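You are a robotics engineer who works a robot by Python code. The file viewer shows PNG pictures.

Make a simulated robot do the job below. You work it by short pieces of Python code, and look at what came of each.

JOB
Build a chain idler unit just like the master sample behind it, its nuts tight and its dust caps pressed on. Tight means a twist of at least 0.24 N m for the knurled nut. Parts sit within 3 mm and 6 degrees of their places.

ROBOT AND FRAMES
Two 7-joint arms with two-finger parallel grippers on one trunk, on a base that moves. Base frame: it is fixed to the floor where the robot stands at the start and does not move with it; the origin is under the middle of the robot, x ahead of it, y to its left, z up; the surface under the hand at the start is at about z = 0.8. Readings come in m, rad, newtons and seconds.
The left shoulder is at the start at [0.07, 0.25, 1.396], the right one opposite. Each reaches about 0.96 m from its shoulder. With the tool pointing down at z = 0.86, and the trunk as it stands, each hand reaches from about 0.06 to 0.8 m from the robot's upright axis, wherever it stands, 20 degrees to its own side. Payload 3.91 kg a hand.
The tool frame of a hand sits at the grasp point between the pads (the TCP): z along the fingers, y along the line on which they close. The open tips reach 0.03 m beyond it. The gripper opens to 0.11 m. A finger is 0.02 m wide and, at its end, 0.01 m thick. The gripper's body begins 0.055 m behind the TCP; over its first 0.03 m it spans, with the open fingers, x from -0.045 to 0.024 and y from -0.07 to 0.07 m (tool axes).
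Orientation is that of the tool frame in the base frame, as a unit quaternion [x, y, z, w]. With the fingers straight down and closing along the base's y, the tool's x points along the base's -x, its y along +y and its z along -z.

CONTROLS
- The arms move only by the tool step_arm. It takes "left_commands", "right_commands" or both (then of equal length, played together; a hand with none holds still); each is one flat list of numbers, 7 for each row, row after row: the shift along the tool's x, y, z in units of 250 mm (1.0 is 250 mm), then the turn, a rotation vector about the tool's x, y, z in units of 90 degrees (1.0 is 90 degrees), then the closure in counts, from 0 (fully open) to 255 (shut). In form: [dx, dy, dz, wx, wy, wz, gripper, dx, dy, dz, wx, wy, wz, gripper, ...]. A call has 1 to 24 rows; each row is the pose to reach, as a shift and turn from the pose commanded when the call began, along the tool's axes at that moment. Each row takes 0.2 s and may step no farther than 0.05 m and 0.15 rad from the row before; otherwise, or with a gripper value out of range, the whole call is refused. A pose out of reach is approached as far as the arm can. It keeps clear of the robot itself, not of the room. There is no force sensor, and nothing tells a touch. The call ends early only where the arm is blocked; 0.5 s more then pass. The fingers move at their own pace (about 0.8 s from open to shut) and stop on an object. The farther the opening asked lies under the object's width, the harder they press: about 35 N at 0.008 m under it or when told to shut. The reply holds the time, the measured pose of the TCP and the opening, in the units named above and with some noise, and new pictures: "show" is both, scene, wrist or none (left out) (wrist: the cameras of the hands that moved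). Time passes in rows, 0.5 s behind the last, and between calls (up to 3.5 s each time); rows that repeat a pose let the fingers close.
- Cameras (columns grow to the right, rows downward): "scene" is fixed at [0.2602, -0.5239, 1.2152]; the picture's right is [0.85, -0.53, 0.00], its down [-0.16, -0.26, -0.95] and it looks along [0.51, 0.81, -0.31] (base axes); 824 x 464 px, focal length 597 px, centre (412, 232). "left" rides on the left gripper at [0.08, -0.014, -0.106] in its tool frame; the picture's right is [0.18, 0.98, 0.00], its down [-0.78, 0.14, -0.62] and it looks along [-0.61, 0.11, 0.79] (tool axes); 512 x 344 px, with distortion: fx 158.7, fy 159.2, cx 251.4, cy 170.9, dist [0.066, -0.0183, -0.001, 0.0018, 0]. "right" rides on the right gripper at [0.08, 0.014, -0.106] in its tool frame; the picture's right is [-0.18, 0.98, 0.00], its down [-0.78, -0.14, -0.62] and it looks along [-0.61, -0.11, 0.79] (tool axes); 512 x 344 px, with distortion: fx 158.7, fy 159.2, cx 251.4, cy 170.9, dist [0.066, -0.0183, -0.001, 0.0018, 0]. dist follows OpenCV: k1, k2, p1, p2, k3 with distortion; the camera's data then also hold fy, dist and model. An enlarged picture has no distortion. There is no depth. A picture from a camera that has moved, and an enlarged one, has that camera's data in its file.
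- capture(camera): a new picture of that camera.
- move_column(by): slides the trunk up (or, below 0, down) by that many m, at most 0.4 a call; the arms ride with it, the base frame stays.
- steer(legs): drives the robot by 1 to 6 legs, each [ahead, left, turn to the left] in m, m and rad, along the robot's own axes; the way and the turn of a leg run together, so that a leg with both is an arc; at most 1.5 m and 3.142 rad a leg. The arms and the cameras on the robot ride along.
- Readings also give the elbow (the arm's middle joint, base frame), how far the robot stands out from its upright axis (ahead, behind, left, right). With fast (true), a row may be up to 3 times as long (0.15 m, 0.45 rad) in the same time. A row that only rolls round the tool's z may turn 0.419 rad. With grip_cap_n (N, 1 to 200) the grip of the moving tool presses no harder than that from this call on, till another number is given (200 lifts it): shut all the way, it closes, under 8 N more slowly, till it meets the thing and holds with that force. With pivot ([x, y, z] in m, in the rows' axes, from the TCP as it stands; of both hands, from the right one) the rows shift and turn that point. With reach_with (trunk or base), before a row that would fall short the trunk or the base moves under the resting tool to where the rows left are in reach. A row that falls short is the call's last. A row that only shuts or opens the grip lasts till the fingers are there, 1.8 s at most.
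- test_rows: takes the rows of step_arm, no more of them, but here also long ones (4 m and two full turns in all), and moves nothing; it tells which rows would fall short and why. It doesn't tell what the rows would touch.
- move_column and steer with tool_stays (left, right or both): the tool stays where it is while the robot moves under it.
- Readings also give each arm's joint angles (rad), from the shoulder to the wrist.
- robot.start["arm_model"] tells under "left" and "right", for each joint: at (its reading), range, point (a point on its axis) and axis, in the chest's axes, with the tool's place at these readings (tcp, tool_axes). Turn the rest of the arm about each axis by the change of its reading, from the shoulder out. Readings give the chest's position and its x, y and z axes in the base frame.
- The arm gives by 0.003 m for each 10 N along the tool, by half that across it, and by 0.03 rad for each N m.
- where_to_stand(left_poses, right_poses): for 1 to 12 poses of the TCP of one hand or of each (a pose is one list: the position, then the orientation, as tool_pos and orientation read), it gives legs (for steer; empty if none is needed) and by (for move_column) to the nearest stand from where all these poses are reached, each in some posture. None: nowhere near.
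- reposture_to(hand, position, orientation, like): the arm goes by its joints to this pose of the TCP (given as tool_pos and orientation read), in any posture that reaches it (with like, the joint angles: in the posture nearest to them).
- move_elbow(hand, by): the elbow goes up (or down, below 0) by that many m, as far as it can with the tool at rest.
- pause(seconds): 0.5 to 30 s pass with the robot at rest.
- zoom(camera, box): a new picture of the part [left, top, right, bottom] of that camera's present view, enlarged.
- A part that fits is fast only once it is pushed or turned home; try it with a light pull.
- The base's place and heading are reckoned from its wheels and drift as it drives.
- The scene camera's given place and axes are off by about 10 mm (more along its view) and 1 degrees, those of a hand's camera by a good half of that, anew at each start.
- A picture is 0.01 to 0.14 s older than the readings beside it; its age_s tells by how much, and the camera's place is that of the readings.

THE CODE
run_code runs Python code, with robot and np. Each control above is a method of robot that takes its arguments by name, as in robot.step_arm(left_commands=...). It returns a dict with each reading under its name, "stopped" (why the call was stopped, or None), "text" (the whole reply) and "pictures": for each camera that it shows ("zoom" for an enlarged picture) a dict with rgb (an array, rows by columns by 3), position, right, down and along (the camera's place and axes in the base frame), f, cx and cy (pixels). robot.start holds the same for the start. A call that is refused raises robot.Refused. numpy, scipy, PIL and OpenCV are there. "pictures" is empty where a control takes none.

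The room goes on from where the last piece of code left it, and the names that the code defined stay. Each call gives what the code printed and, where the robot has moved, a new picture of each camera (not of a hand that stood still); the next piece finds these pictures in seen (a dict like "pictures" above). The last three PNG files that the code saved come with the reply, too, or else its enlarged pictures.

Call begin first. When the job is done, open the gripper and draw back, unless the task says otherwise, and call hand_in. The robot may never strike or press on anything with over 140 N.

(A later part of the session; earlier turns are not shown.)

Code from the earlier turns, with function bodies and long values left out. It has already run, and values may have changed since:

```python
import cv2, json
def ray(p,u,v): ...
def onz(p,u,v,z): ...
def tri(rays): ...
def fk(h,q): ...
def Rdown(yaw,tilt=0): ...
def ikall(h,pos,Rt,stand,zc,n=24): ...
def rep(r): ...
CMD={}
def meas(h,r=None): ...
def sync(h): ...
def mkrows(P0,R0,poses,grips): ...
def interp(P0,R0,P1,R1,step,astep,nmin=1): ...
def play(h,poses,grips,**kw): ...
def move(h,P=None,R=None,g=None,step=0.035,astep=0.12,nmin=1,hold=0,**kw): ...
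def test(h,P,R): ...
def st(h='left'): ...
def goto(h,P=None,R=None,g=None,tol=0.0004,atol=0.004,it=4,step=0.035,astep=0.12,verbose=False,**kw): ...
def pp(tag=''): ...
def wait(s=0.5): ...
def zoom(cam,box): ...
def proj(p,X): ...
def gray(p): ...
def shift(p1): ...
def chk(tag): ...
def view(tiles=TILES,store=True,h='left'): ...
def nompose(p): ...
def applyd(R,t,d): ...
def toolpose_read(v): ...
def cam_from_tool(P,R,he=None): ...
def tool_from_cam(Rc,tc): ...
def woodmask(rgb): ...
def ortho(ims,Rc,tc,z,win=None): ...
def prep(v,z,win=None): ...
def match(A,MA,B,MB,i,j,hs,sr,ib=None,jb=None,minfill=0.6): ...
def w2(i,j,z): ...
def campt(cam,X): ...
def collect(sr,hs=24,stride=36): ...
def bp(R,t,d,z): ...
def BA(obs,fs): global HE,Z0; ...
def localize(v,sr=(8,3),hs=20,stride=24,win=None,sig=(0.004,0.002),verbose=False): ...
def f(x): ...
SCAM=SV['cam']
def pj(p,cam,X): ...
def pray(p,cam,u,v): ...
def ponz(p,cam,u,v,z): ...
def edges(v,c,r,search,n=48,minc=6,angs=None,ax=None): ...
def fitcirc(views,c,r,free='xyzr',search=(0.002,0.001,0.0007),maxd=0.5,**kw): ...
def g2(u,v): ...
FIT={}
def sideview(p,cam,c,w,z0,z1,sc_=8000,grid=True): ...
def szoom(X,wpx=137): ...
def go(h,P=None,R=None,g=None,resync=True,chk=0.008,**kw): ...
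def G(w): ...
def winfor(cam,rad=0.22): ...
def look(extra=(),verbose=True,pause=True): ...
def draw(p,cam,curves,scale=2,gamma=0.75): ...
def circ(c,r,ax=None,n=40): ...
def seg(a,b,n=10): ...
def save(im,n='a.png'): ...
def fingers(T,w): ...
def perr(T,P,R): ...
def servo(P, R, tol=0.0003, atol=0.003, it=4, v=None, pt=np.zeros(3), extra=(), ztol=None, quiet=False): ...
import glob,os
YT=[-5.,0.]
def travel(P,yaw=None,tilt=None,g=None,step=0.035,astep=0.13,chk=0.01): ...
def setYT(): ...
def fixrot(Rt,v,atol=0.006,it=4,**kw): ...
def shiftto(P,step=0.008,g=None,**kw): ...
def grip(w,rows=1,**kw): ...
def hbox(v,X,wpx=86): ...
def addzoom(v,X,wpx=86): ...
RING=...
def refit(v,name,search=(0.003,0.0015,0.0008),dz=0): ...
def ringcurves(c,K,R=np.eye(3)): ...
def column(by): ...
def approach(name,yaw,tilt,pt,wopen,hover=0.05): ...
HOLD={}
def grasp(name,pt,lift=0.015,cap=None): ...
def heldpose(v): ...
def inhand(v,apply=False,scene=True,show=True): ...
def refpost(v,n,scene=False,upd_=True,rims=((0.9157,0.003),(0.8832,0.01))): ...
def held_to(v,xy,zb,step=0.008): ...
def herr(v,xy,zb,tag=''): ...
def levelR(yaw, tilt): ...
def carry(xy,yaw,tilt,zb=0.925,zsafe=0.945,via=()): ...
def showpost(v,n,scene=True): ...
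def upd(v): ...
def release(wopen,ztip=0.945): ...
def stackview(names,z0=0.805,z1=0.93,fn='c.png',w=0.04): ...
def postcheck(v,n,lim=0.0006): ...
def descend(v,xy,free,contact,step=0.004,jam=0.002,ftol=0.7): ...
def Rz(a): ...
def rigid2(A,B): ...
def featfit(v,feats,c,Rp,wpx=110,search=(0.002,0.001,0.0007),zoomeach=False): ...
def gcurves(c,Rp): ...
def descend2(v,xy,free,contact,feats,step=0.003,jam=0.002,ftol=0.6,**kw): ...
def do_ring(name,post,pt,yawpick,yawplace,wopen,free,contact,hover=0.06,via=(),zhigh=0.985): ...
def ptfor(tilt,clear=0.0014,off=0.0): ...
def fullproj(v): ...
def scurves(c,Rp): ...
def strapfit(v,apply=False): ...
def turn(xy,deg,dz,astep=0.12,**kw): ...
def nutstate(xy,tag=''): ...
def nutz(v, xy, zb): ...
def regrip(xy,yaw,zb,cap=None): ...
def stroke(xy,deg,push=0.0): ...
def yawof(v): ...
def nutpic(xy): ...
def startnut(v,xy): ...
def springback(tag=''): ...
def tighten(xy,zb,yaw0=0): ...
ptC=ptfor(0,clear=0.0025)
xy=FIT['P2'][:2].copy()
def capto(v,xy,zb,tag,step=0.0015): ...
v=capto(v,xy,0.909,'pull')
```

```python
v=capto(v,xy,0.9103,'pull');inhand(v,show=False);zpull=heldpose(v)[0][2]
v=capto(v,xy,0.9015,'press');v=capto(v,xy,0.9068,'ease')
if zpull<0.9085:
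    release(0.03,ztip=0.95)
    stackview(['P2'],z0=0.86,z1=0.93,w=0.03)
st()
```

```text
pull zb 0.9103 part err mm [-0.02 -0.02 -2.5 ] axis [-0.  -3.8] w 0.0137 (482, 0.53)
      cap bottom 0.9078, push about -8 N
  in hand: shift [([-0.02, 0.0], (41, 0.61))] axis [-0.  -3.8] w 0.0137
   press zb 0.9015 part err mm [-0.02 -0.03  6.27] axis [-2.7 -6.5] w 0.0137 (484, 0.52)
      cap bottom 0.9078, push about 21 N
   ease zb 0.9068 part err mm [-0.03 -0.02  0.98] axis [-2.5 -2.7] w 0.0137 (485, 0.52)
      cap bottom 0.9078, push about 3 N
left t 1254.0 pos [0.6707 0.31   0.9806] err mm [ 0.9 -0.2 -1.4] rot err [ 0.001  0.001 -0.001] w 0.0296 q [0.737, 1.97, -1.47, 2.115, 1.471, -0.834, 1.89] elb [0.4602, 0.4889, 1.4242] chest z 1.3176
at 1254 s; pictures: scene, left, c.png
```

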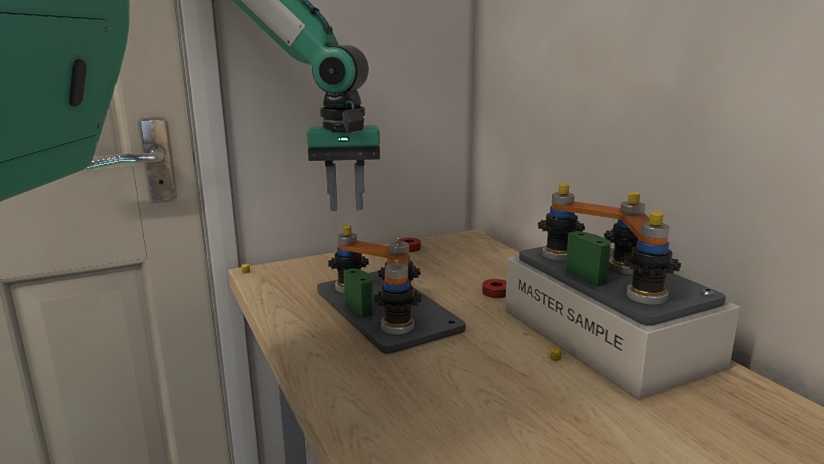

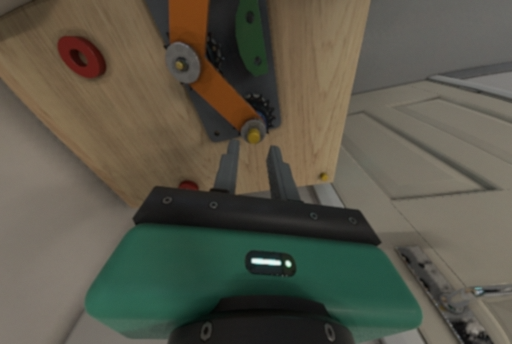

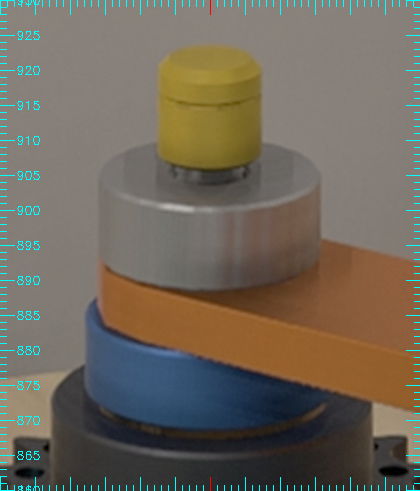

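```python
v=look()
p1=zoom('left',[300,130,512,272]);p2=zoom('scene',[60,100,330,300])
save(cv2.resize(p1['rgb'],None,fx=2,fy=2),'a.png');save(p2['rgb'],'b.png')
print(test('left',[0.556,0.505,0.88],Rdown(80,12)))
for q,e in ikall('left',[0.556,0.505,0.834],Rdown(80,12),(0.1276,-0.0429,-0.588),1.318,n=30):
    if e[2]>1.25 and q[1]>0.8: print('   ',q.round(2),e)
```

```text
look (601, 0.51, array([0.12, 0.08, 0.07, 0.03, 0.05, 0.02]), array([-0.3,  0.4,  0.5,  0.2, -0.4,  0.3])) T [0.6702 0.3093 0.9805] w 0.0296
every row is in reach
    [-0.69  1.85 -1.04  1.81  2.83  0.21  0.88] [0.591  0.4148 1.3844]
    [-0.33  1.81 -1.31  1.81  0.12 -0.2  -2.78] [0.5619 0.4387 1.3891]
    [ 0.2   1.8  -1.72  1.81  0.57 -0.25  2.95] [0.5237 0.465  1.3894]
    [-0.33  1.81 -1.31  1.81  0.12 -0.2  -2.78] [0.5619 0.4387 1.3891]
    [ 0.2   1.8  -1.72  1.81  0.57 -0.25  2.95] [0.5236 0.465  1.3894]
    [2.44 1.29 2.1  1.81 2.82 0.22 0.89] [0.5918 0.4141 1.3842]
    [2.15 1.23 2.29 1.81 2.48 0.27 1.33] [0.621  0.3855 1.3743]
    [-1.1   1.95 -0.8   1.81  2.38  0.31  1.47] [0.633  0.3721 1.3683]
    [ 0.33  1.81 -1.82  1.81 -2.49  0.27 -0.3 ] [0.5137 0.471  1.3886]
at 1254 s; pictures: scene, a.png, b.png
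```

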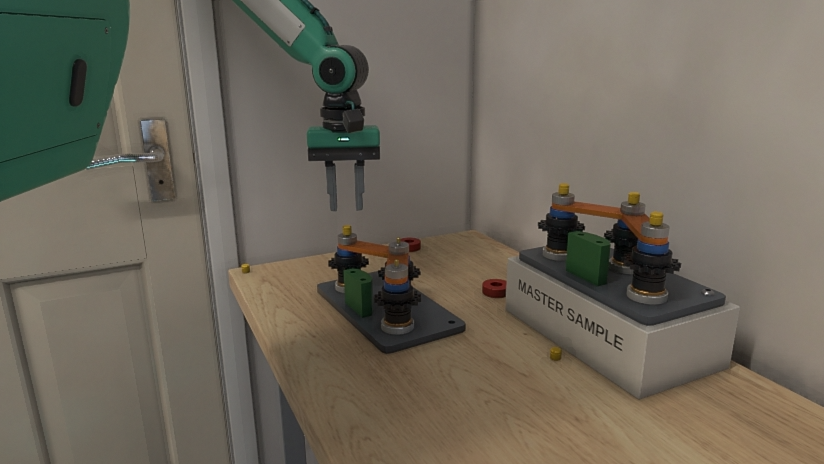

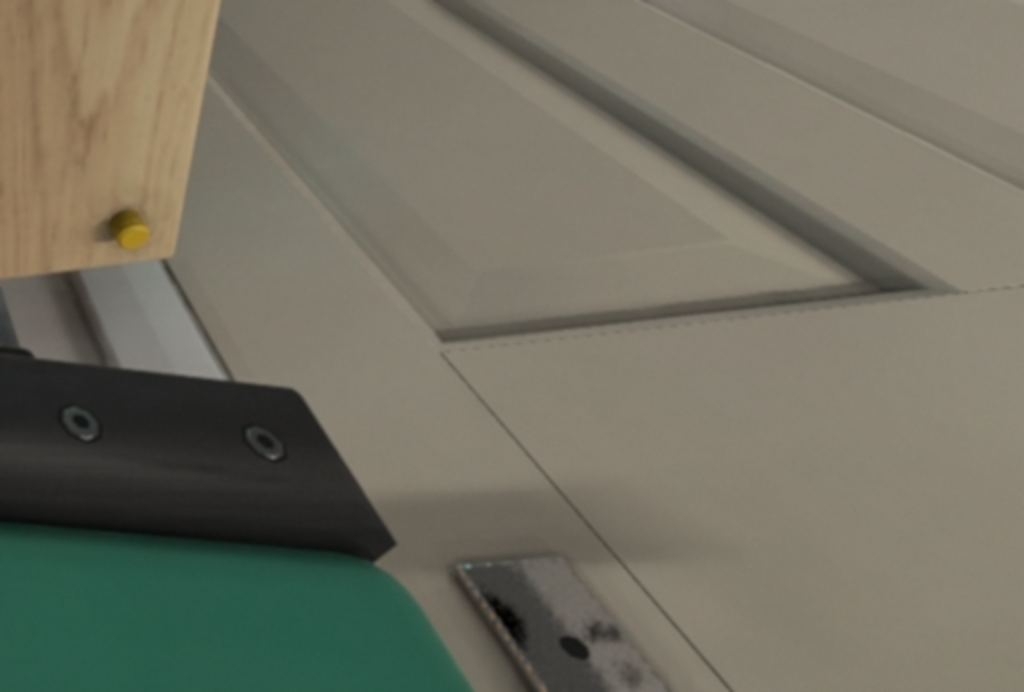

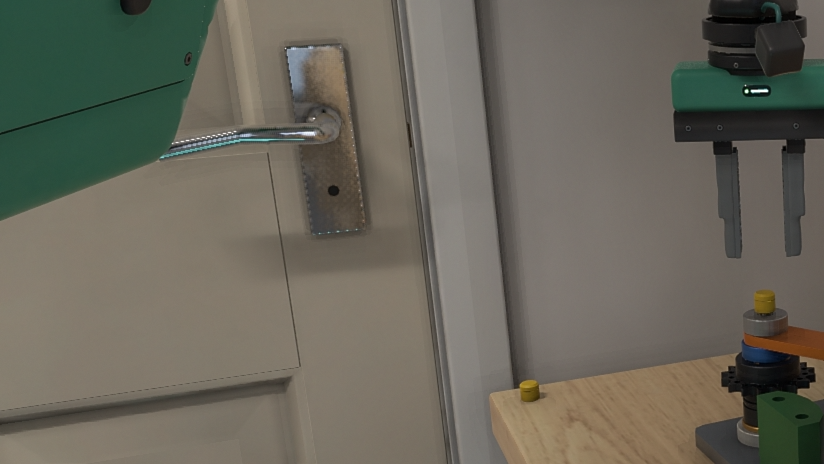

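```python
print('keyhole',tri([pray(p1,v['cam'],573/2,647/2),pray(p2,SCAM,333,190)]))
print('panel',tri([pray(p1,v['cam'],441/2,353/2),pray(p2,SCAM,300,366)]))
def vert(r1,r2):
    A=np.c_[r1[1][:2],-r2[1][:2]];t=np.linalg.solve(A,r2[0][:2]-r1[0][:2]);return r1[0][:2]+t[0]*r1[1][:2]
print('frame inner',vert(pray(p1,v['cam'],195/2,322/2),pray(p2,SCAM,441,350)),'outer',vert(pray(p1,v['cam'],98/2,320/2),pray(p2,SCAM,508,350)))
for yaw,tilt in ((-7,0),(-7,-12),(40,0),(83,0)):
    print(yaw,tilt)
    for q,e in ikall('left',[0.556,0.511,0.833],Rdown(yaw,tilt),(0.1276,-0.0429,-0.588),1.318,n=30):
        if e[2]>1.25 and q[1]>0.8 and 0.1<q[0]<1.2 and q[5]<0: print('   ',q.round(2),e)
```

```text
keyhole (array([0.4493, 0.6243, 0.9646]), [np.float64(1.7661822530234857e-05), np.float64(1.7661822529824707e-05)])
panel (array([0.4071, 0.6345, 0.8213]), [np.float64(0.0003462303147053886), np.float64(0.0003462303147051503)])
frame inner [0.5155 0.6155] outer [0.5675 0.6001]
-7 0
-7 -12
    [ 0.15  1.78 -1.64  1.64  2.26 -0.36 -0.26] [0.5298 0.4629 1.3809]
40 0
    [ 0.27  1.8  -1.82  1.7   2.82 -0.1  -0.02] [0.5174 0.4688 1.389 ]
83 0
    [ 0.33  1.81 -1.86  1.7   2.67 -0.11  0.87] [0.5126 0.4716 1.3888]
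    [ 0.27  1.8  -1.82  1.7   2.82 -0.1   0.72] [0.5176 0.4686 1.3891]
    [ 0.28  1.81 -1.82  1.7   2.8  -0.1   0.75] [0.5167 0.4692 1.389 ]
at 1254 s; pictures: none, as the robot has not moved
```

```python
pt=ptfor(-15,clear=0.0016,off=0.0025);print(pt);Rt=Rdown(-45,-15)
travel([0.66,0.36,0.98],-45,-15,g=G(0.03));st()
travel(np.r_[FIT['cap1'][:2]+[0.02,-0.03],0.91]-Rt@pt,-45,-15,step=0.025);st()
v=approach('cap1',-45,-15,pt,0.03,hover=0.05);st()
```

```text
[-0.0035  0.      0.0334]
left t 1257.9 pos [0.6612 0.3604 0.9784] err mm [ 0.5  0.2 -0.6] rot err [-0.001 -0.     0.001] w 0.0296 q [0.705, 1.936, -1.447, 2.018, 1.513, -1.079, -0.063] elb [0.4746, 0.4843, 1.417] chest z 1.3203
left t 1259.5 pos [0.5803 0.4754 0.9426] err mm [ 0.1 -0.8 -0.2] rot err [-0.001 -0.001  0.002] w 0.0296 q [0.649, 2.061, -1.752, 1.948, 1.531, -0.731, -0.288] elb [0.4424, 0.4877, 1.4545] chest z 1.3185
  look (37, 0.3, array([1.22, 1.65, 0.41, 0.35, 0.27, 0.3 ]), array([-0.2, -0.6,  0.5,  0.7, -0.4, -0.2])) T [0.56   0.507  0.8827] w 0.0296
  refit cap1 [([-0.1, 0.02], (91, 0.77))]
left t 1261.2 pos [0.5603 0.5074 0.8827] err mm [ 0.3  0.3 -0. ] rot err [0.001 0.001 0.001] w 0.0296 q [0.654, 1.943, -1.925, 1.82, 1.51, -0.564, -0.293] elb [0.4684, 0.4882, 1.4185] chest z 1.3184
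at 1261 s; pictures: scene, left, 4559_zoom.png, 4560_zoom.png, 4561_zoom.png
```

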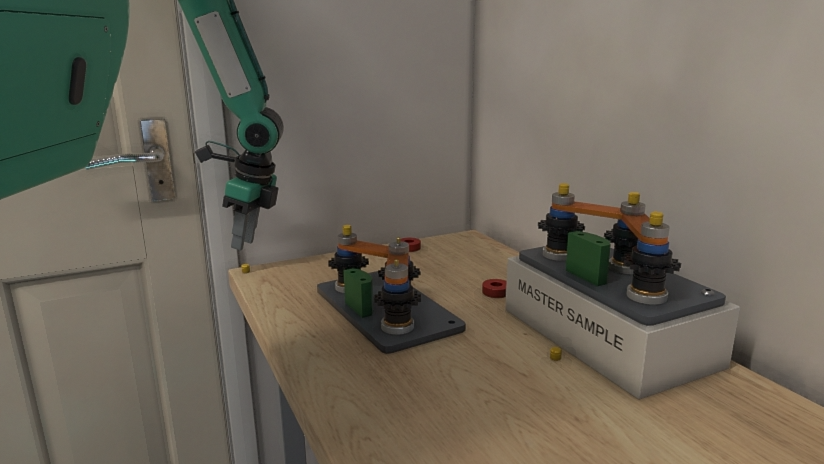

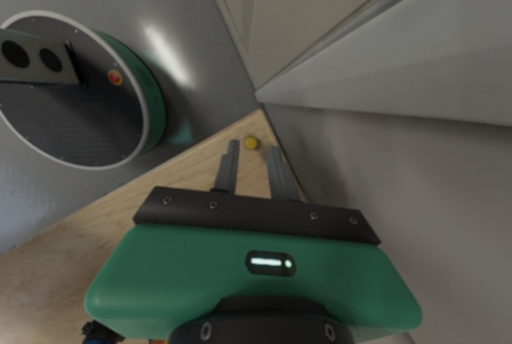

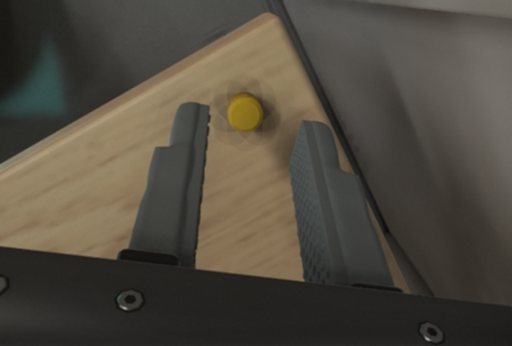

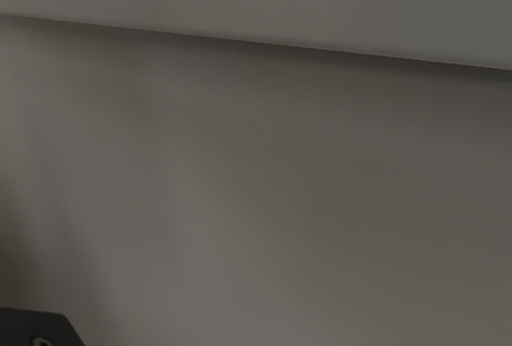

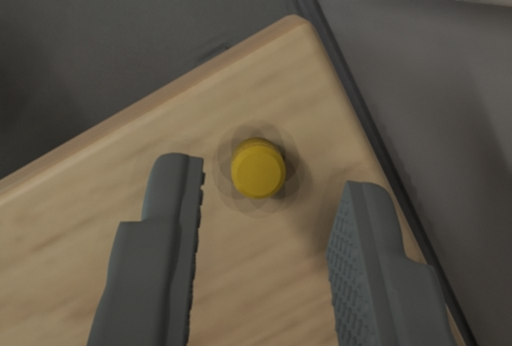

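```python
v=grasp('cap1',pt);st();os.replace('b.png','c.png')
xy=FIT['P3'][:2].copy()
v=carry(xy,55,-15,zb=0.926,via=[(0.65,0.37,-45),(0.71,0.26,10)]);showpost(v,'P3');st()
```

```text
refit cap1 [([0.06, 0.1], (92, 0.71))]
  at grasp e [-0.13 -0.84 -0.17] (6, 0.49)
  at grasp e [ 0.09 -0.22 -0.23]
  refit cap1 [([-0.06, -0.08], (79, 0.67))]
  refit cap1 [([-0.17, -0.12], (79, 0.44))]
Traceback (most recent call last):
  File "code82", line 2, in <module>
    v=grasp('cap1',pt);st();os.replace('b.png','c.png')
  File "code34", line 14, in grasp
    w=grip(0,**({'grip_cap_n':cap} if cap else {}));v=look(verbose=False);addzoom(v,top(),110);c=refit(v,name,search=(0.002,0.001,0.0007))
                                                                                                 ~~~~~^^^^^^^^^^^^^^^^^^^^^^^^^^^^^^^^^^^^
  File "code32", line 54, in refit
    if not good: raise RuntimeError('part not found')
                 ^^^^^^^^^^^^^^^^^^^^^^^^^^^^^^^^^^^^
RuntimeError: part not found
at 1267 s; pictures: scene, left, 4595_zoom.png, 4596_zoom.png, 4597_zoom.png
```

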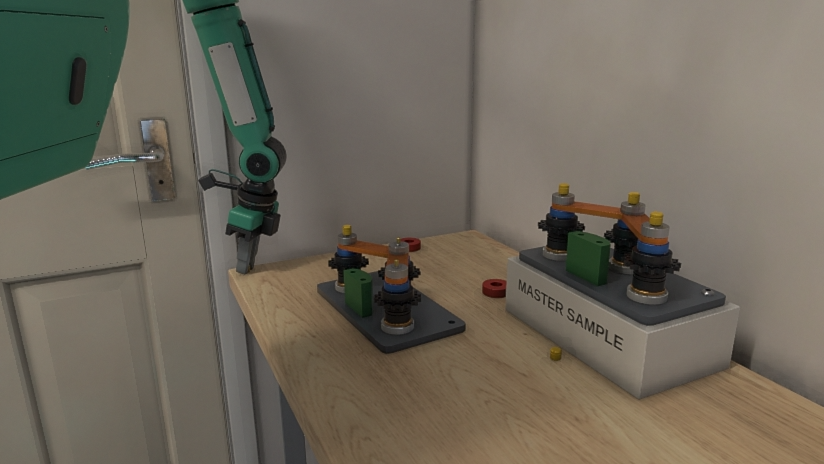

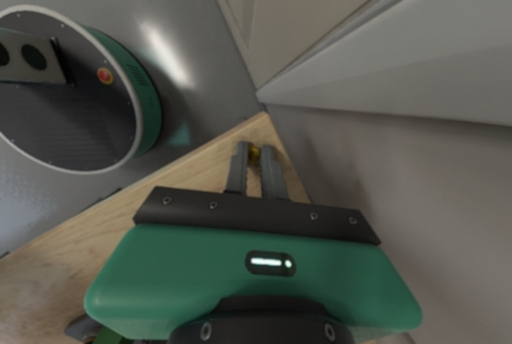

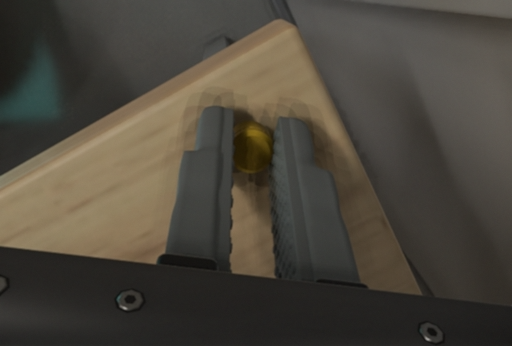

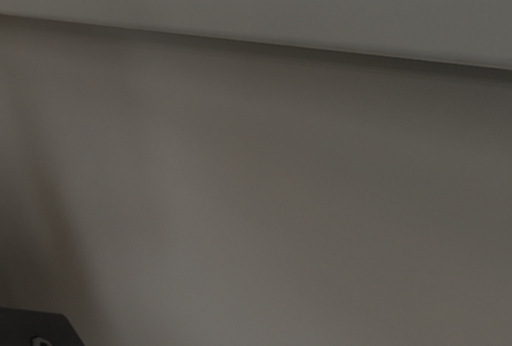

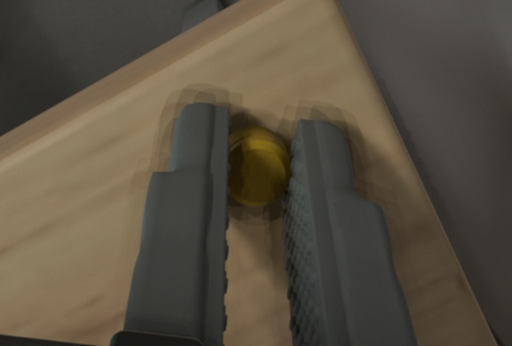

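```python
v=look();addzoom(v,[*FIT['cap1'][:2],0.8123],110)
x,q=fitcirc([v],[*FIT['cap1'][:2],0.8123],0.0074,free='xy',search=(0.002,0.001,0.0007));print(x,q)
P,R=v['T'];HOLD.update(name='cap1',K=RING['cap'],c=R.T@(np.r_[x[:2],0.8]-P),R=R.T.copy());print(HOLD['c']*1000,v['w'])
shiftto(CMD['left'][0]+[0,0,0.015],step=0.005)
xy=FIT['P3'][:2].copy()
v=carry(xy,55,-15,zb=0.926,via=[(0.65,0.37,-45),(0.71,0.26,10)]);showpost(v,'P3');st()
```

```text
look (11, 0.33, array([1.71, 1.84, 0.83, 0.32, 0.34, 0.41]), array([ 0.3, -0.8, -1.9,  0.8, -0.7,  0.3])) T [0.5599 0.5072 0.8332] w 0.014
[0.5561 0.5109 0.8123 0.0074] (81, 0.52)
[-3.4251 -0.059  33.4355] 0.014
    zb 0.9450 part err mm [-0.95  0.81 -0.12] axis [ 3.2 -0.4] w 0.014 (443, 0.57)
  in hand: shift [([-0.01, 0.06], (42, 0.55))] axis [ 3.2 -0.4] w 0.014
    zb 0.9260 part err mm [-0.26  0.1  -0.17] axis [ 3.3 -0.5] w 0.014 (425, 0.56)
left t 1277.5 pos [0.7191 0.2279 0.9597] err mm [0.6 0.  0.7] rot err [ 0.    -0.002  0.   ] w 0.014 q [0.654, 1.752, -1.285, 1.923, 1.817, -0.911, 1.578] elb [0.5249, 0.4724, 1.3621] chest z 1.3177
at 1278 s; pictures: scene, left, a.png, b.png
```

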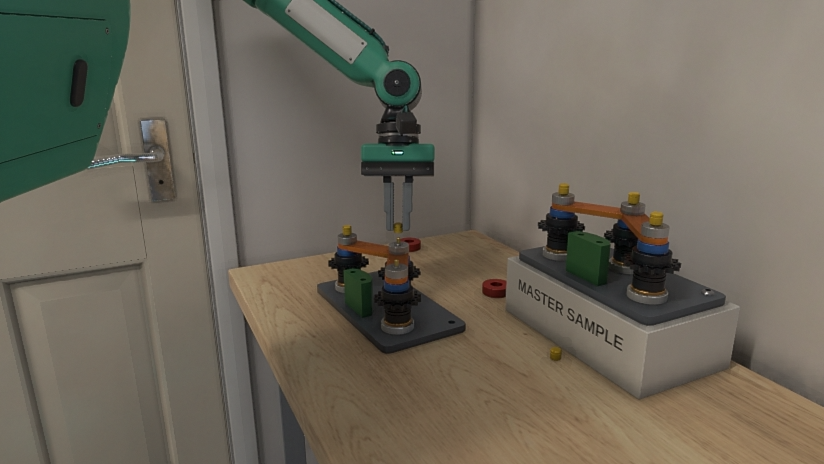

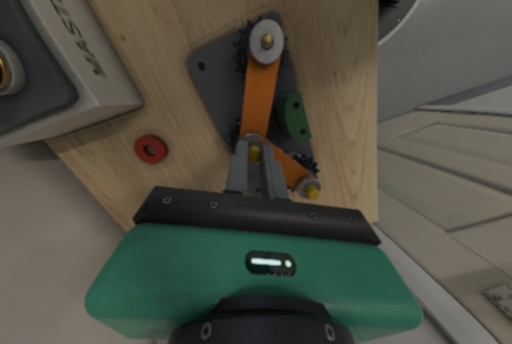

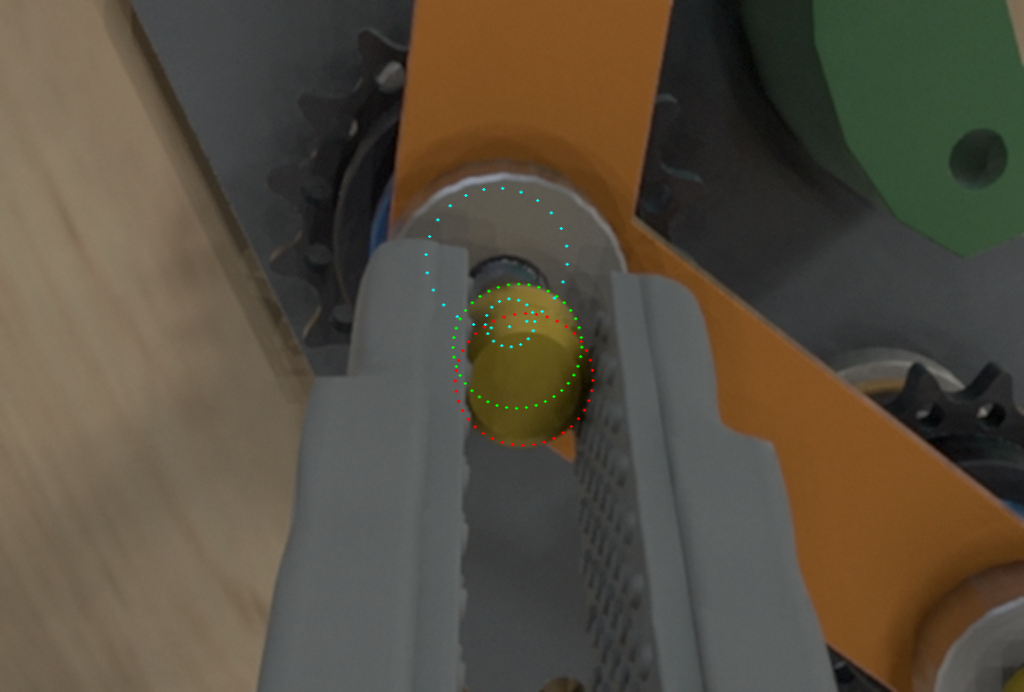

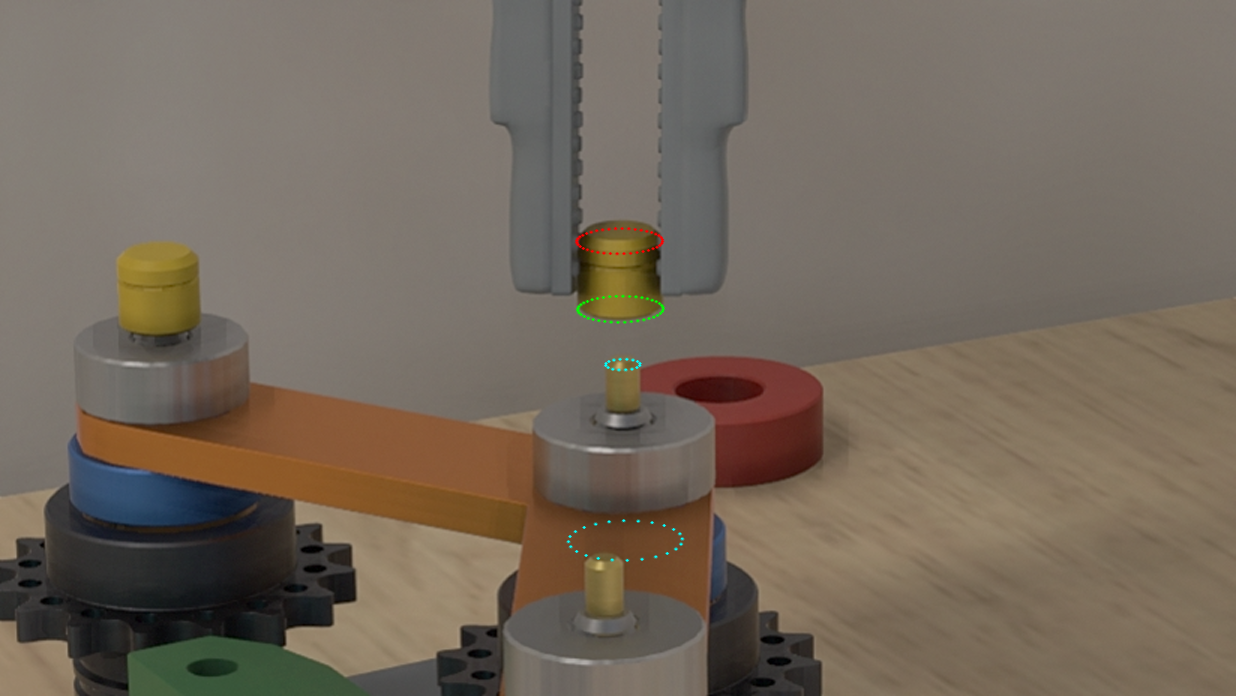

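```python
def presscap(v,xy,post):
    v,ok=descend(v,xy,[0.9215,0.919],[0.9155,0.9125,0.9095,0.907],step=0.0015,jam=0.0018,ftol=0.4);showpost(v,post)
    if not ok: return v,False
    v=capto(v,xy,0.9045,'press');v=capto(v,xy,0.9015,'press');z0=heldpose(v)[0][2];inhand(v,show=False)
    v=capto(v,xy,0.9075,'ease');v=capto(v,xy,0.9100,'pull');inhand(v,show=False);z1=heldpose(v)[0][2]
    v=capto(v,xy,0.9015,'press');v=capto(v,xy,0.9068,'ease');showpost(v,post)
    return v,z1-z0<0.0007
v,ok=presscap(v,xy,'P3');print(ok)
if ok: release(0.03,ztip=0.95);stackview(['P2','P3'],z0=0.86,z1=0.93,w=0.03)
st()
```

```text
free zb 0.9215 part err mm [-0.02  0.24  0.15] axis [ 3.  -0.4] w 0.014 (412, 0.54)
   free zb 0.9190 part err mm [ 0.64 -0.64 -0.44] axis [ 3.1 -0.4] w 0.014 (404, 0.57)
   free zb 0.9200 part err mm [-0.62  0.17 -0.03] axis [ 3.1 -0.4] w 0.014 (413, 0.56)
   free zb 0.9190 part err mm [-0.61  0.15  0.97] axis [ 3.1 -0.4] w 0.014 (409, 0.57)
   free zb 0.9200 part err mm [ 0.29 -0.14 -0.17] axis [ 3.1 -0.5] w 0.014 (414, 0.57)
   in zb 0.9155 part err mm [ 0.24 -0.45  0.2 ] axis [ 3.2 -0.4] w 0.014 (414, 0.6)
  in hand: shift [([-0.04, 0.04], (40, 0.42))] axis [ 3.2 -0.4] w 0.014
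   in zb 0.9125 part err mm [ 0.45 -0.31 -0.29] axis [ 4.8 -1.7] w 0.014 (408, 0.59)
  in hand: shift [([-0.2, 0.75], (27, 0.37))] axis [ 4.8 -1.7] w 0.014
   in zb 0.9095 part err mm [ 0.48 -0.39  0.31] axis [ 5.2 -2.2] w 0.014 (392, 0.59)
  in hand: shift [([-0.05, 0.09], (43, 0.51))] axis [ 5.2 -2.2] w 0.014
   in zb 0.9070 part err mm [ 0.18 -0.37  0.46] axis [ 3.4 -0.6] w 0.014 (393, 0.62)
  in hand: shift [([-0.0, 0.08], (40, 0.5))] axis [ 3.4 -0.6] w 0.014
   press zb 0.9045 part err mm [ 0.18 -0.38  2.85] axis [ 2.2 -0.7] w 0.014 (389, 0.64)
      cap bottom 0.9074, push about 10 N
   press zb 0.9015 part err mm [ 0.12 -0.33  5.88] axis [3.3 0.8] w 0.014 (399, 0.59)
      cap bottom 0.9074, push about 20 N
  in hand: shift [([-0.01, 0.06], (43, 0.53))] axis [3.3 0.8] w 0.014
   ease zb 0.9075 part err mm [-0.08 -0.01  0.07] axis [4.2 0.2] w 0.014 (396, 0.6)
      cap bottom 0.9076, push about 0 N
   pull zb 0.9100 part err mm [-0.08  0.   -2.43] axis [ 6.3 -0.8] w 0.014 (401, 0.62)
      cap bottom 0.9076, push about -8 N
  in hand: shift [([0.0, 0.05], (42, 0.45))] axis [ 6.3 -0.8] w 0.014
   press zb 0.9015 part err mm [-0.06 -0.03  6.05] axis [ 4.6 -2.3] w 0.014 (397, 0.59)
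      cap bottom 0.9075, push about 20 N
   ease zb 0.9068 part err mm [-0.06 -0.01  0.77] axis [ 5.2 -2.6] w 0.014 (394, 0.61)
      cap bottom 0.9076, push about 3 N
True
left t 1300.3 pos [0.7197 0.2262 0.9818] err mm [ 1.  -1.6 -0.2] rot err [-0.003 -0.004  0.001] w 0.0299 q [0.744, 1.778, -1.319, 1.948, 1.819, -0.958, 1.588] elb [0.5148, 0.4777, 1.3696] chest z 1.3198
at 1300 s; pictures: scene, left, a.png, b.png, c.png
```

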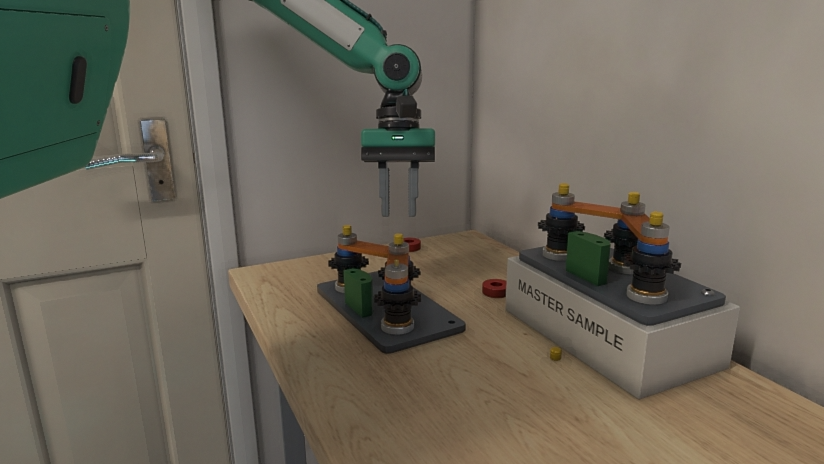

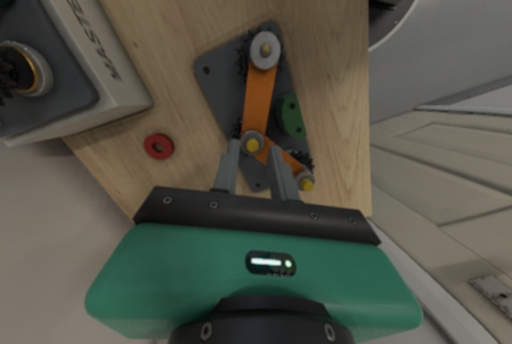

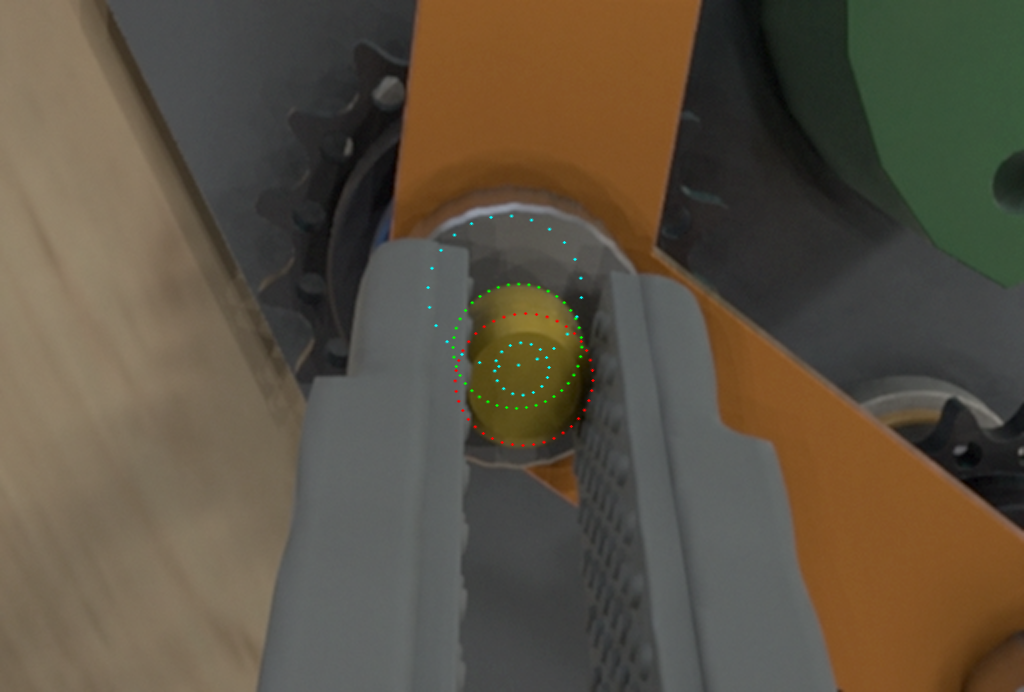

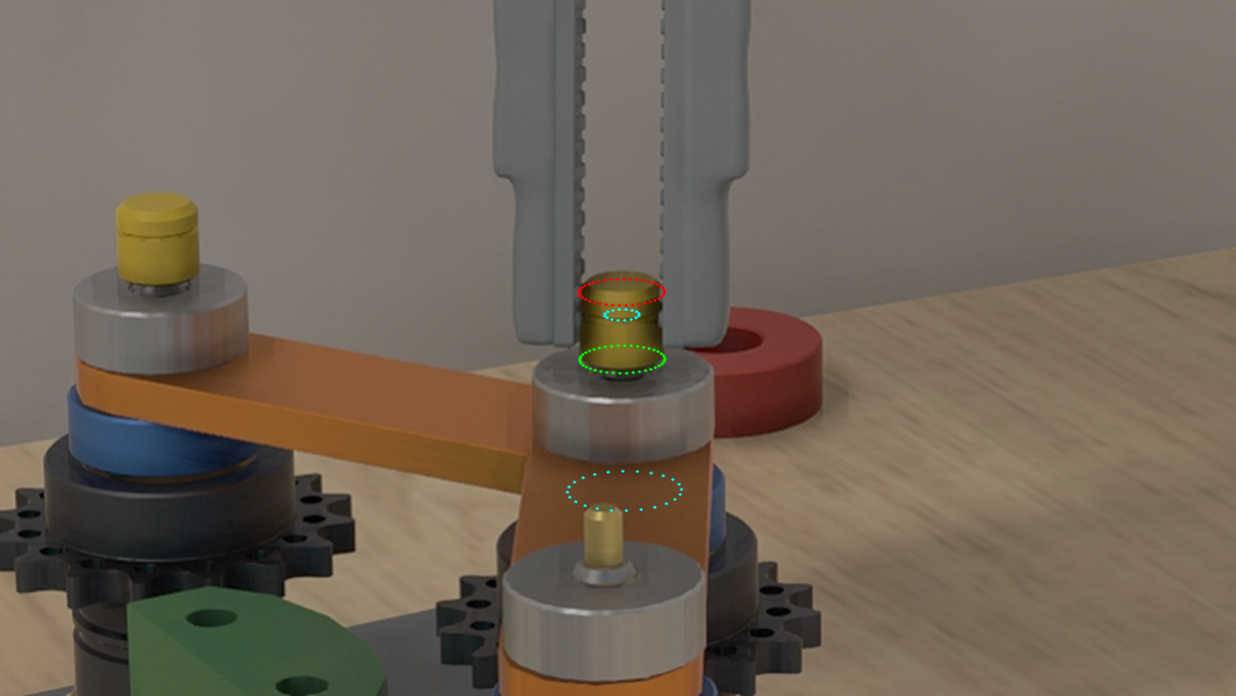

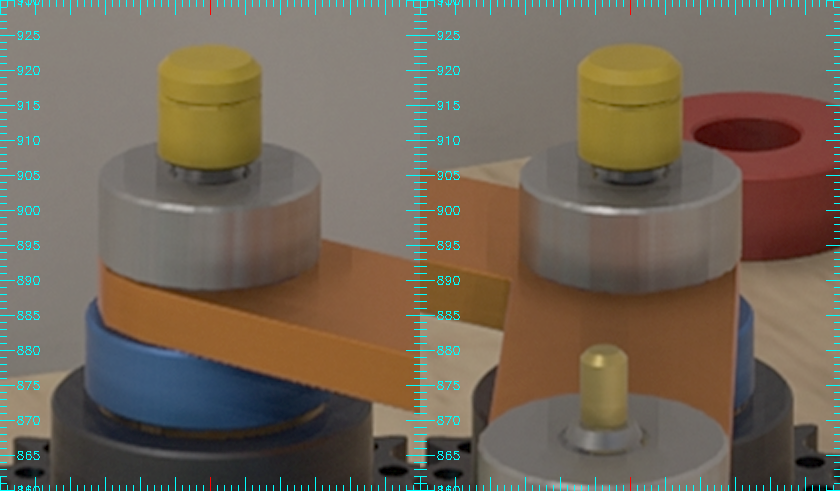

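```python
print(FIT['cap3'],FIT['P1'],YT,CMD['left'][0])
st()
```

```text
[ 0.8028 -0.0358  0.8123  0.0074] [0.6615 0.1414 0.8832 0.01  ] [55, -15] [0.7187 0.2278 0.982 ]
left t 1300.3 pos [0.7197 0.2262 0.9818] err mm [ 1.  -1.6 -0.2] rot err [-0.003 -0.004  0.001] w 0.0299 q [0.744, 1.778, -1.319, 1.948, 1.819, -0.958, 1.588] elb [0.5148, 0.4777, 1.3696] chest z 1.3198
at 1300 s; pictures: none, as the robot has not moved
```

```python
travel([0.72,0.21,0.995],55,-15,g=G(0.03))
column(0.09)
pt=ptfor(15,clear=0.0016,off=-0.0025);print(pt)
travel([0.74,0.08,0.995],-7,15,g=G(0.03))
travel(np.r_[FIT['cap3'][:2],0.95]-Rdown(-7,15)@pt,-7,15)
st()
v=look()
```

```text
column None [0.1339, -0.0431, 1.407] [0.5476, 0.4608, 1.4155]
[0.0035 0.     0.0334]
left t 1307.1 pos [ 0.7954 -0.0355  0.9833] err mm [-0.9 -0.1  0.1] rot err [ 0.     0.003 -0.002] w 0.0299 q [0.848, 1.058, -1.293, 1.817, 0.883, -1.23, 1.311] elb [0.6525, 0.3173, 1.2715] chest z 1.4091
  look (325, 0.63, array([0.24, 0.39, 0.11, 0.1 , 0.1 , 0.08]), array([ 1.2, -0.6,  0.9, -0.5,  0. ,  0.1])) T [ 0.7958 -0.0346  0.9839] w 0.0299
at 1308 s; pictures: scene, right, left, 4776_zoom.png, 4777_zoom.png, 4778_zoom.png
```

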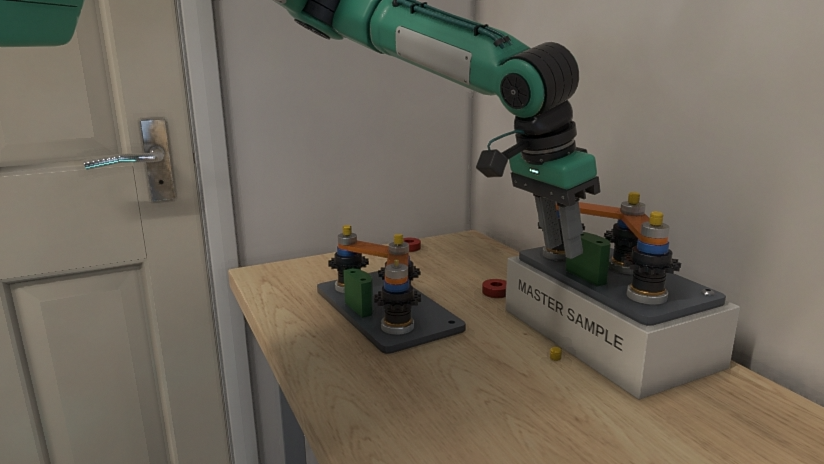

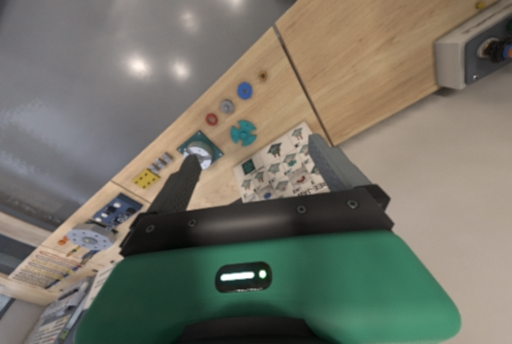

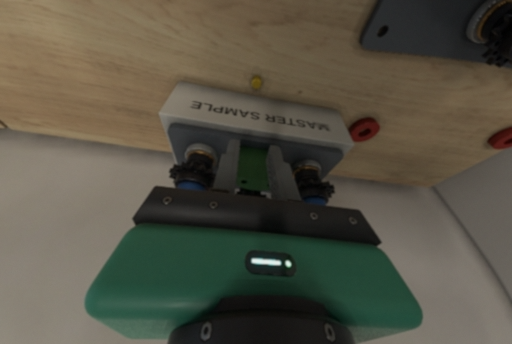

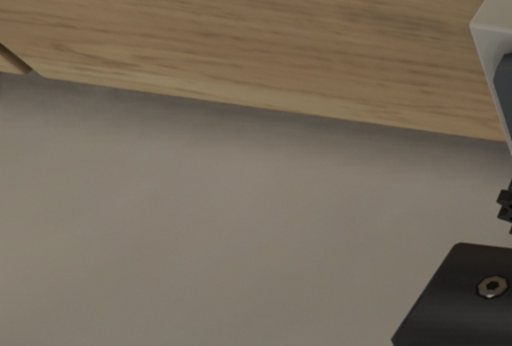

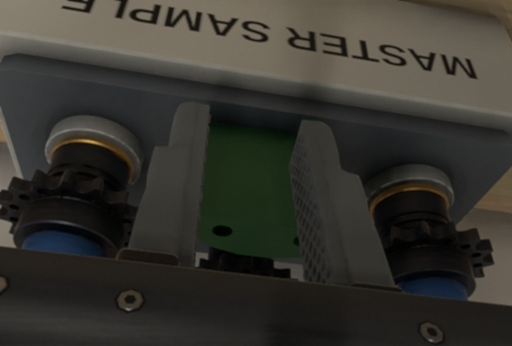

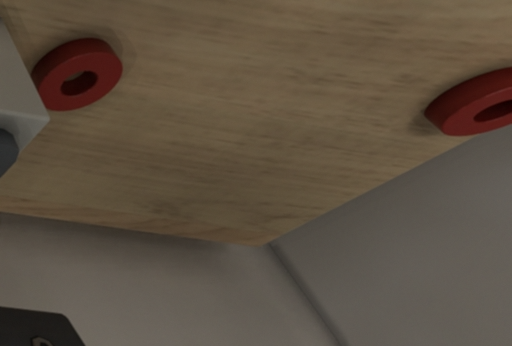

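```python
v=approach('cap3',-7,15,pt,0.03,hover=0.05)
st()
z=robot.zoom(camera='scene',box=[440,170,720,400])
```

```text
look (215, 0.74, array([0.21, 0.47, 0.14, 0.08, 0.08, 0.07]), array([ 1.2, -1.7, -0.2, -0.2,  0.9, -0.2])) T [ 0.7962 -0.034   0.8848] w 0.0299
  refit cap3 [([-0.01, -0.0], (96, 0.79))]
left t 1309.7 pos [ 0.7967 -0.0344  0.8851] err mm [ 0.4 -0.3  0.4] rot err [-0.001  0.002 -0.002] w 0.0299 q [0.745, 0.953, -1.346, 1.62, 0.782, -1.065, 1.316] elb [0.6435, 0.2913, 1.23] chest z 1.4101
at 1310 s; pictures: scene, left, 4787_zoom.png, 4788_zoom.png, 4789_zoom.png
```

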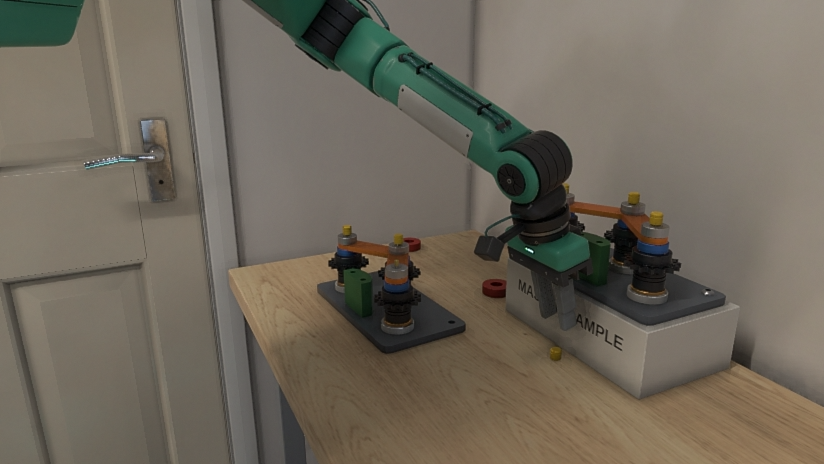

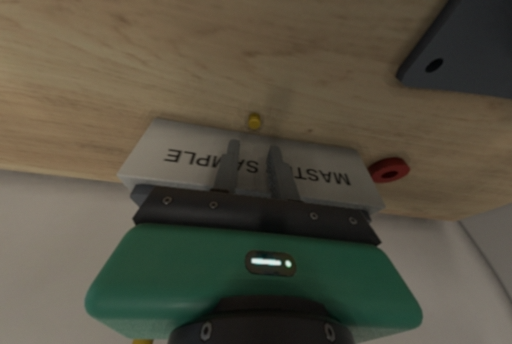

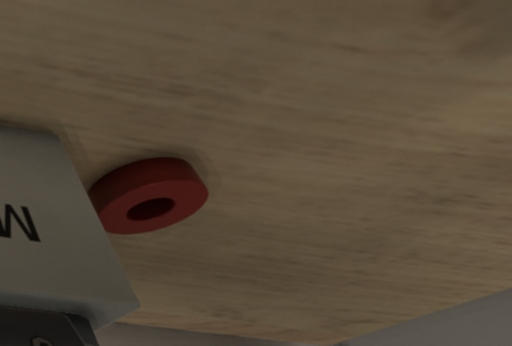

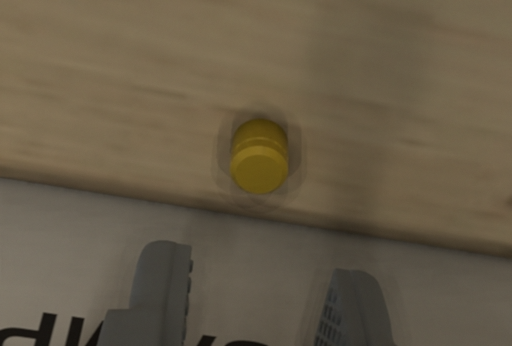

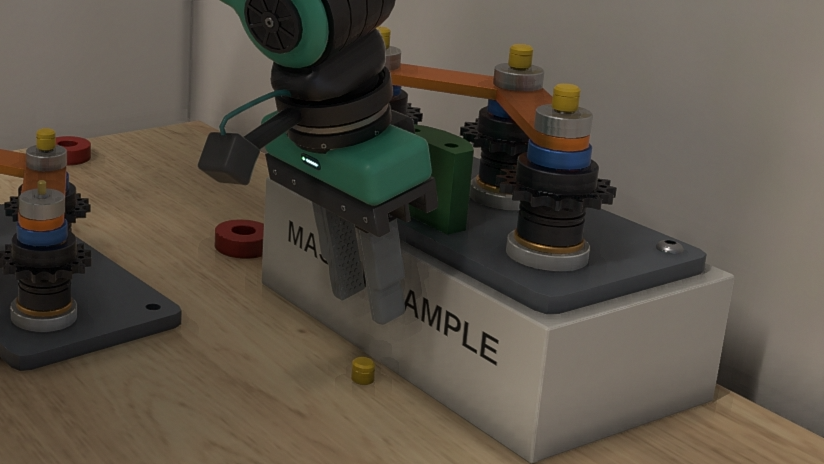

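```python
pt=ptfor(18,clear=0.0016,off=-0.0025);print(pt)
v=approach('cap3',-7,18,pt,0.03,hover=0.04)
try:
    v=grasp('cap3',pt)
except Exception as e:
    print('EXC',repr(e))
st()
z=robot.zoom(camera='scene',box=[440,170,720,400])
```

```text
[0.0038 0.     0.0337]
  look (200, 0.73, array([0.2 , 0.42, 0.16, 0.06, 0.08, 0.07]), array([ 0.3, -1. , -0.6, -0.9,  0.5, -0. ])) T [ 0.7965 -0.0346  0.8729] w 0.0299
  refit cap3 [([0.02, -0.01], (95, 0.84))]
  refit cap3 [([0.06, 0.02], (93, 0.62))]
  at grasp e [ 0.31  0.04 -0.19] (190, 0.65)
  refit cap3 [([0.04, -0.01], (91, 0.52))]
  refit cap3 [([0.57, 0.93], (82, 0.38))]
EXC RuntimeError('part not found')
left t 1314.6 pos [ 0.798  -0.0366  0.8316] err mm [ 1.7 -1.6 -1.4] rot err [ 0.002  0.    -0.   ] w 0.0136 q [0.677, 0.883, -1.354, 1.511, 0.649, -0.976, 1.37] elb [0.6345, 0.2772, 1.2033] chest z 1.4101
at 1315 s; pictures: scene, left, 4825_zoom.png, 4826_zoom.png, 4827_zoom.png
```

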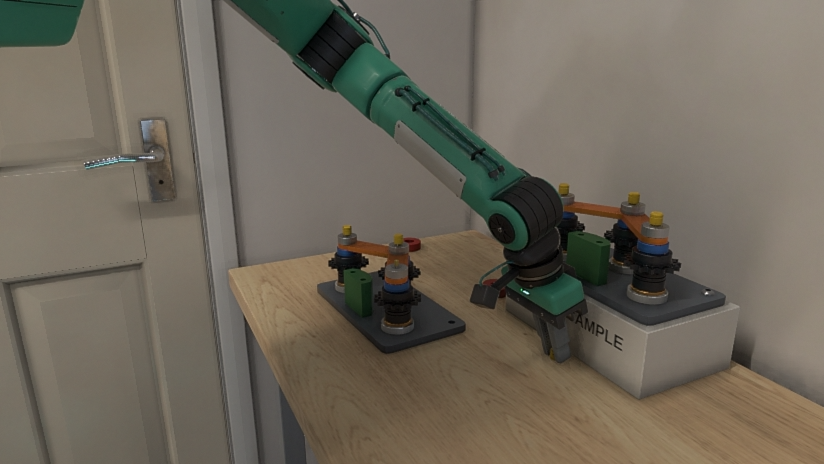

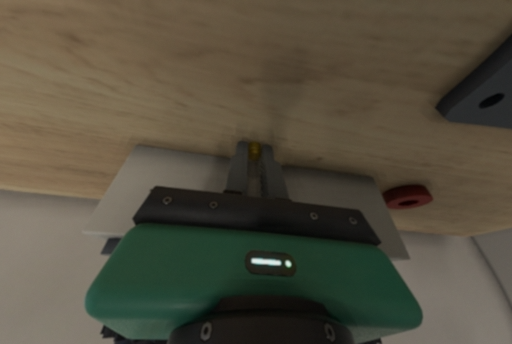

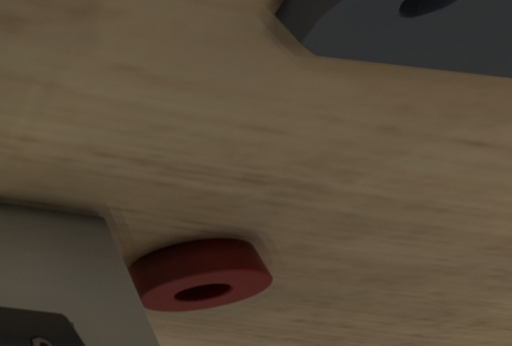

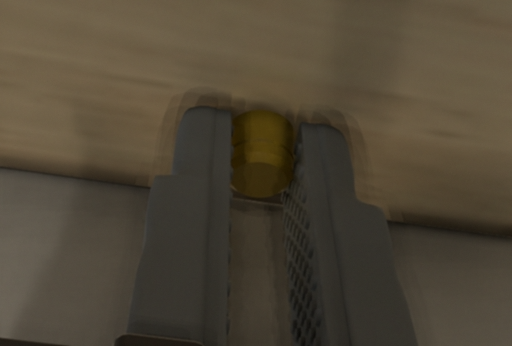

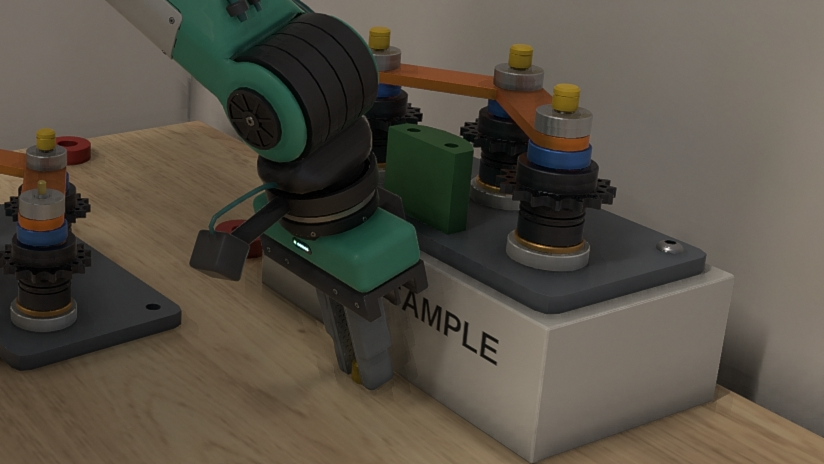

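```python
print(FIT['cap3'])
v=look();addzoom(v,[*FIT['cap3'][:2],0.8123],110)
x,q=fitcirc([v],[*FIT['cap3'][:2],0.8123],0.0074,free='xy',search=(0.002,0.001,0.0007));print(x,q)
P,R=v['T'];HOLD.update(name='cap3',K=RING['cap'],c=R.T@(np.r_[FIT['cap3'][:2],0.8]-P),R=R.T.copy());print(HOLD['c']*1000,pt*1000, R.T@(np.r_[x[:2],0.8]-P)*1000)
shiftto(CMD['left'][0]+[-0.001,0,0.015],step=0.005)
shiftto(CMD['left'][0]+[-0.03,0.004,0.04],step=0.015)
v=look();upd(v);inhand(v)
```

```text
[ 0.8029 -0.0358  0.8123  0.0074]
  look (196, 0.64, array([0.17, 0.37, 0.17, 0.04, 0.07, 0.06]), array([-0.6, -1.1,  0.9, -1.1,  1.5,  0.3])) T [ 0.7964 -0.0349  0.8331] w 0.0136
[ 0.8034 -0.0349  0.8123  0.0074] (85, 0.33)
[ 4.0268 -0.2014 33.4878] [ 3.827   0.     33.6881] [ 3.6786  0.7379 33.6042]
  look (276, 0.63, array([0.17, 0.35, 0.14, 0.05, 0.06, 0.07]), array([-0.4, -0.4, -0.7, -0.3,  0.7,  0.2])) T [ 0.7656 -0.0312  0.8889] w 0.0136
  in hand: shift [([0.5, 0.8], (41, 0.27))] axis [-0.8  0.2] w 0.0136
at 1318 s; pictures: scene, left, a.png, b.png
```

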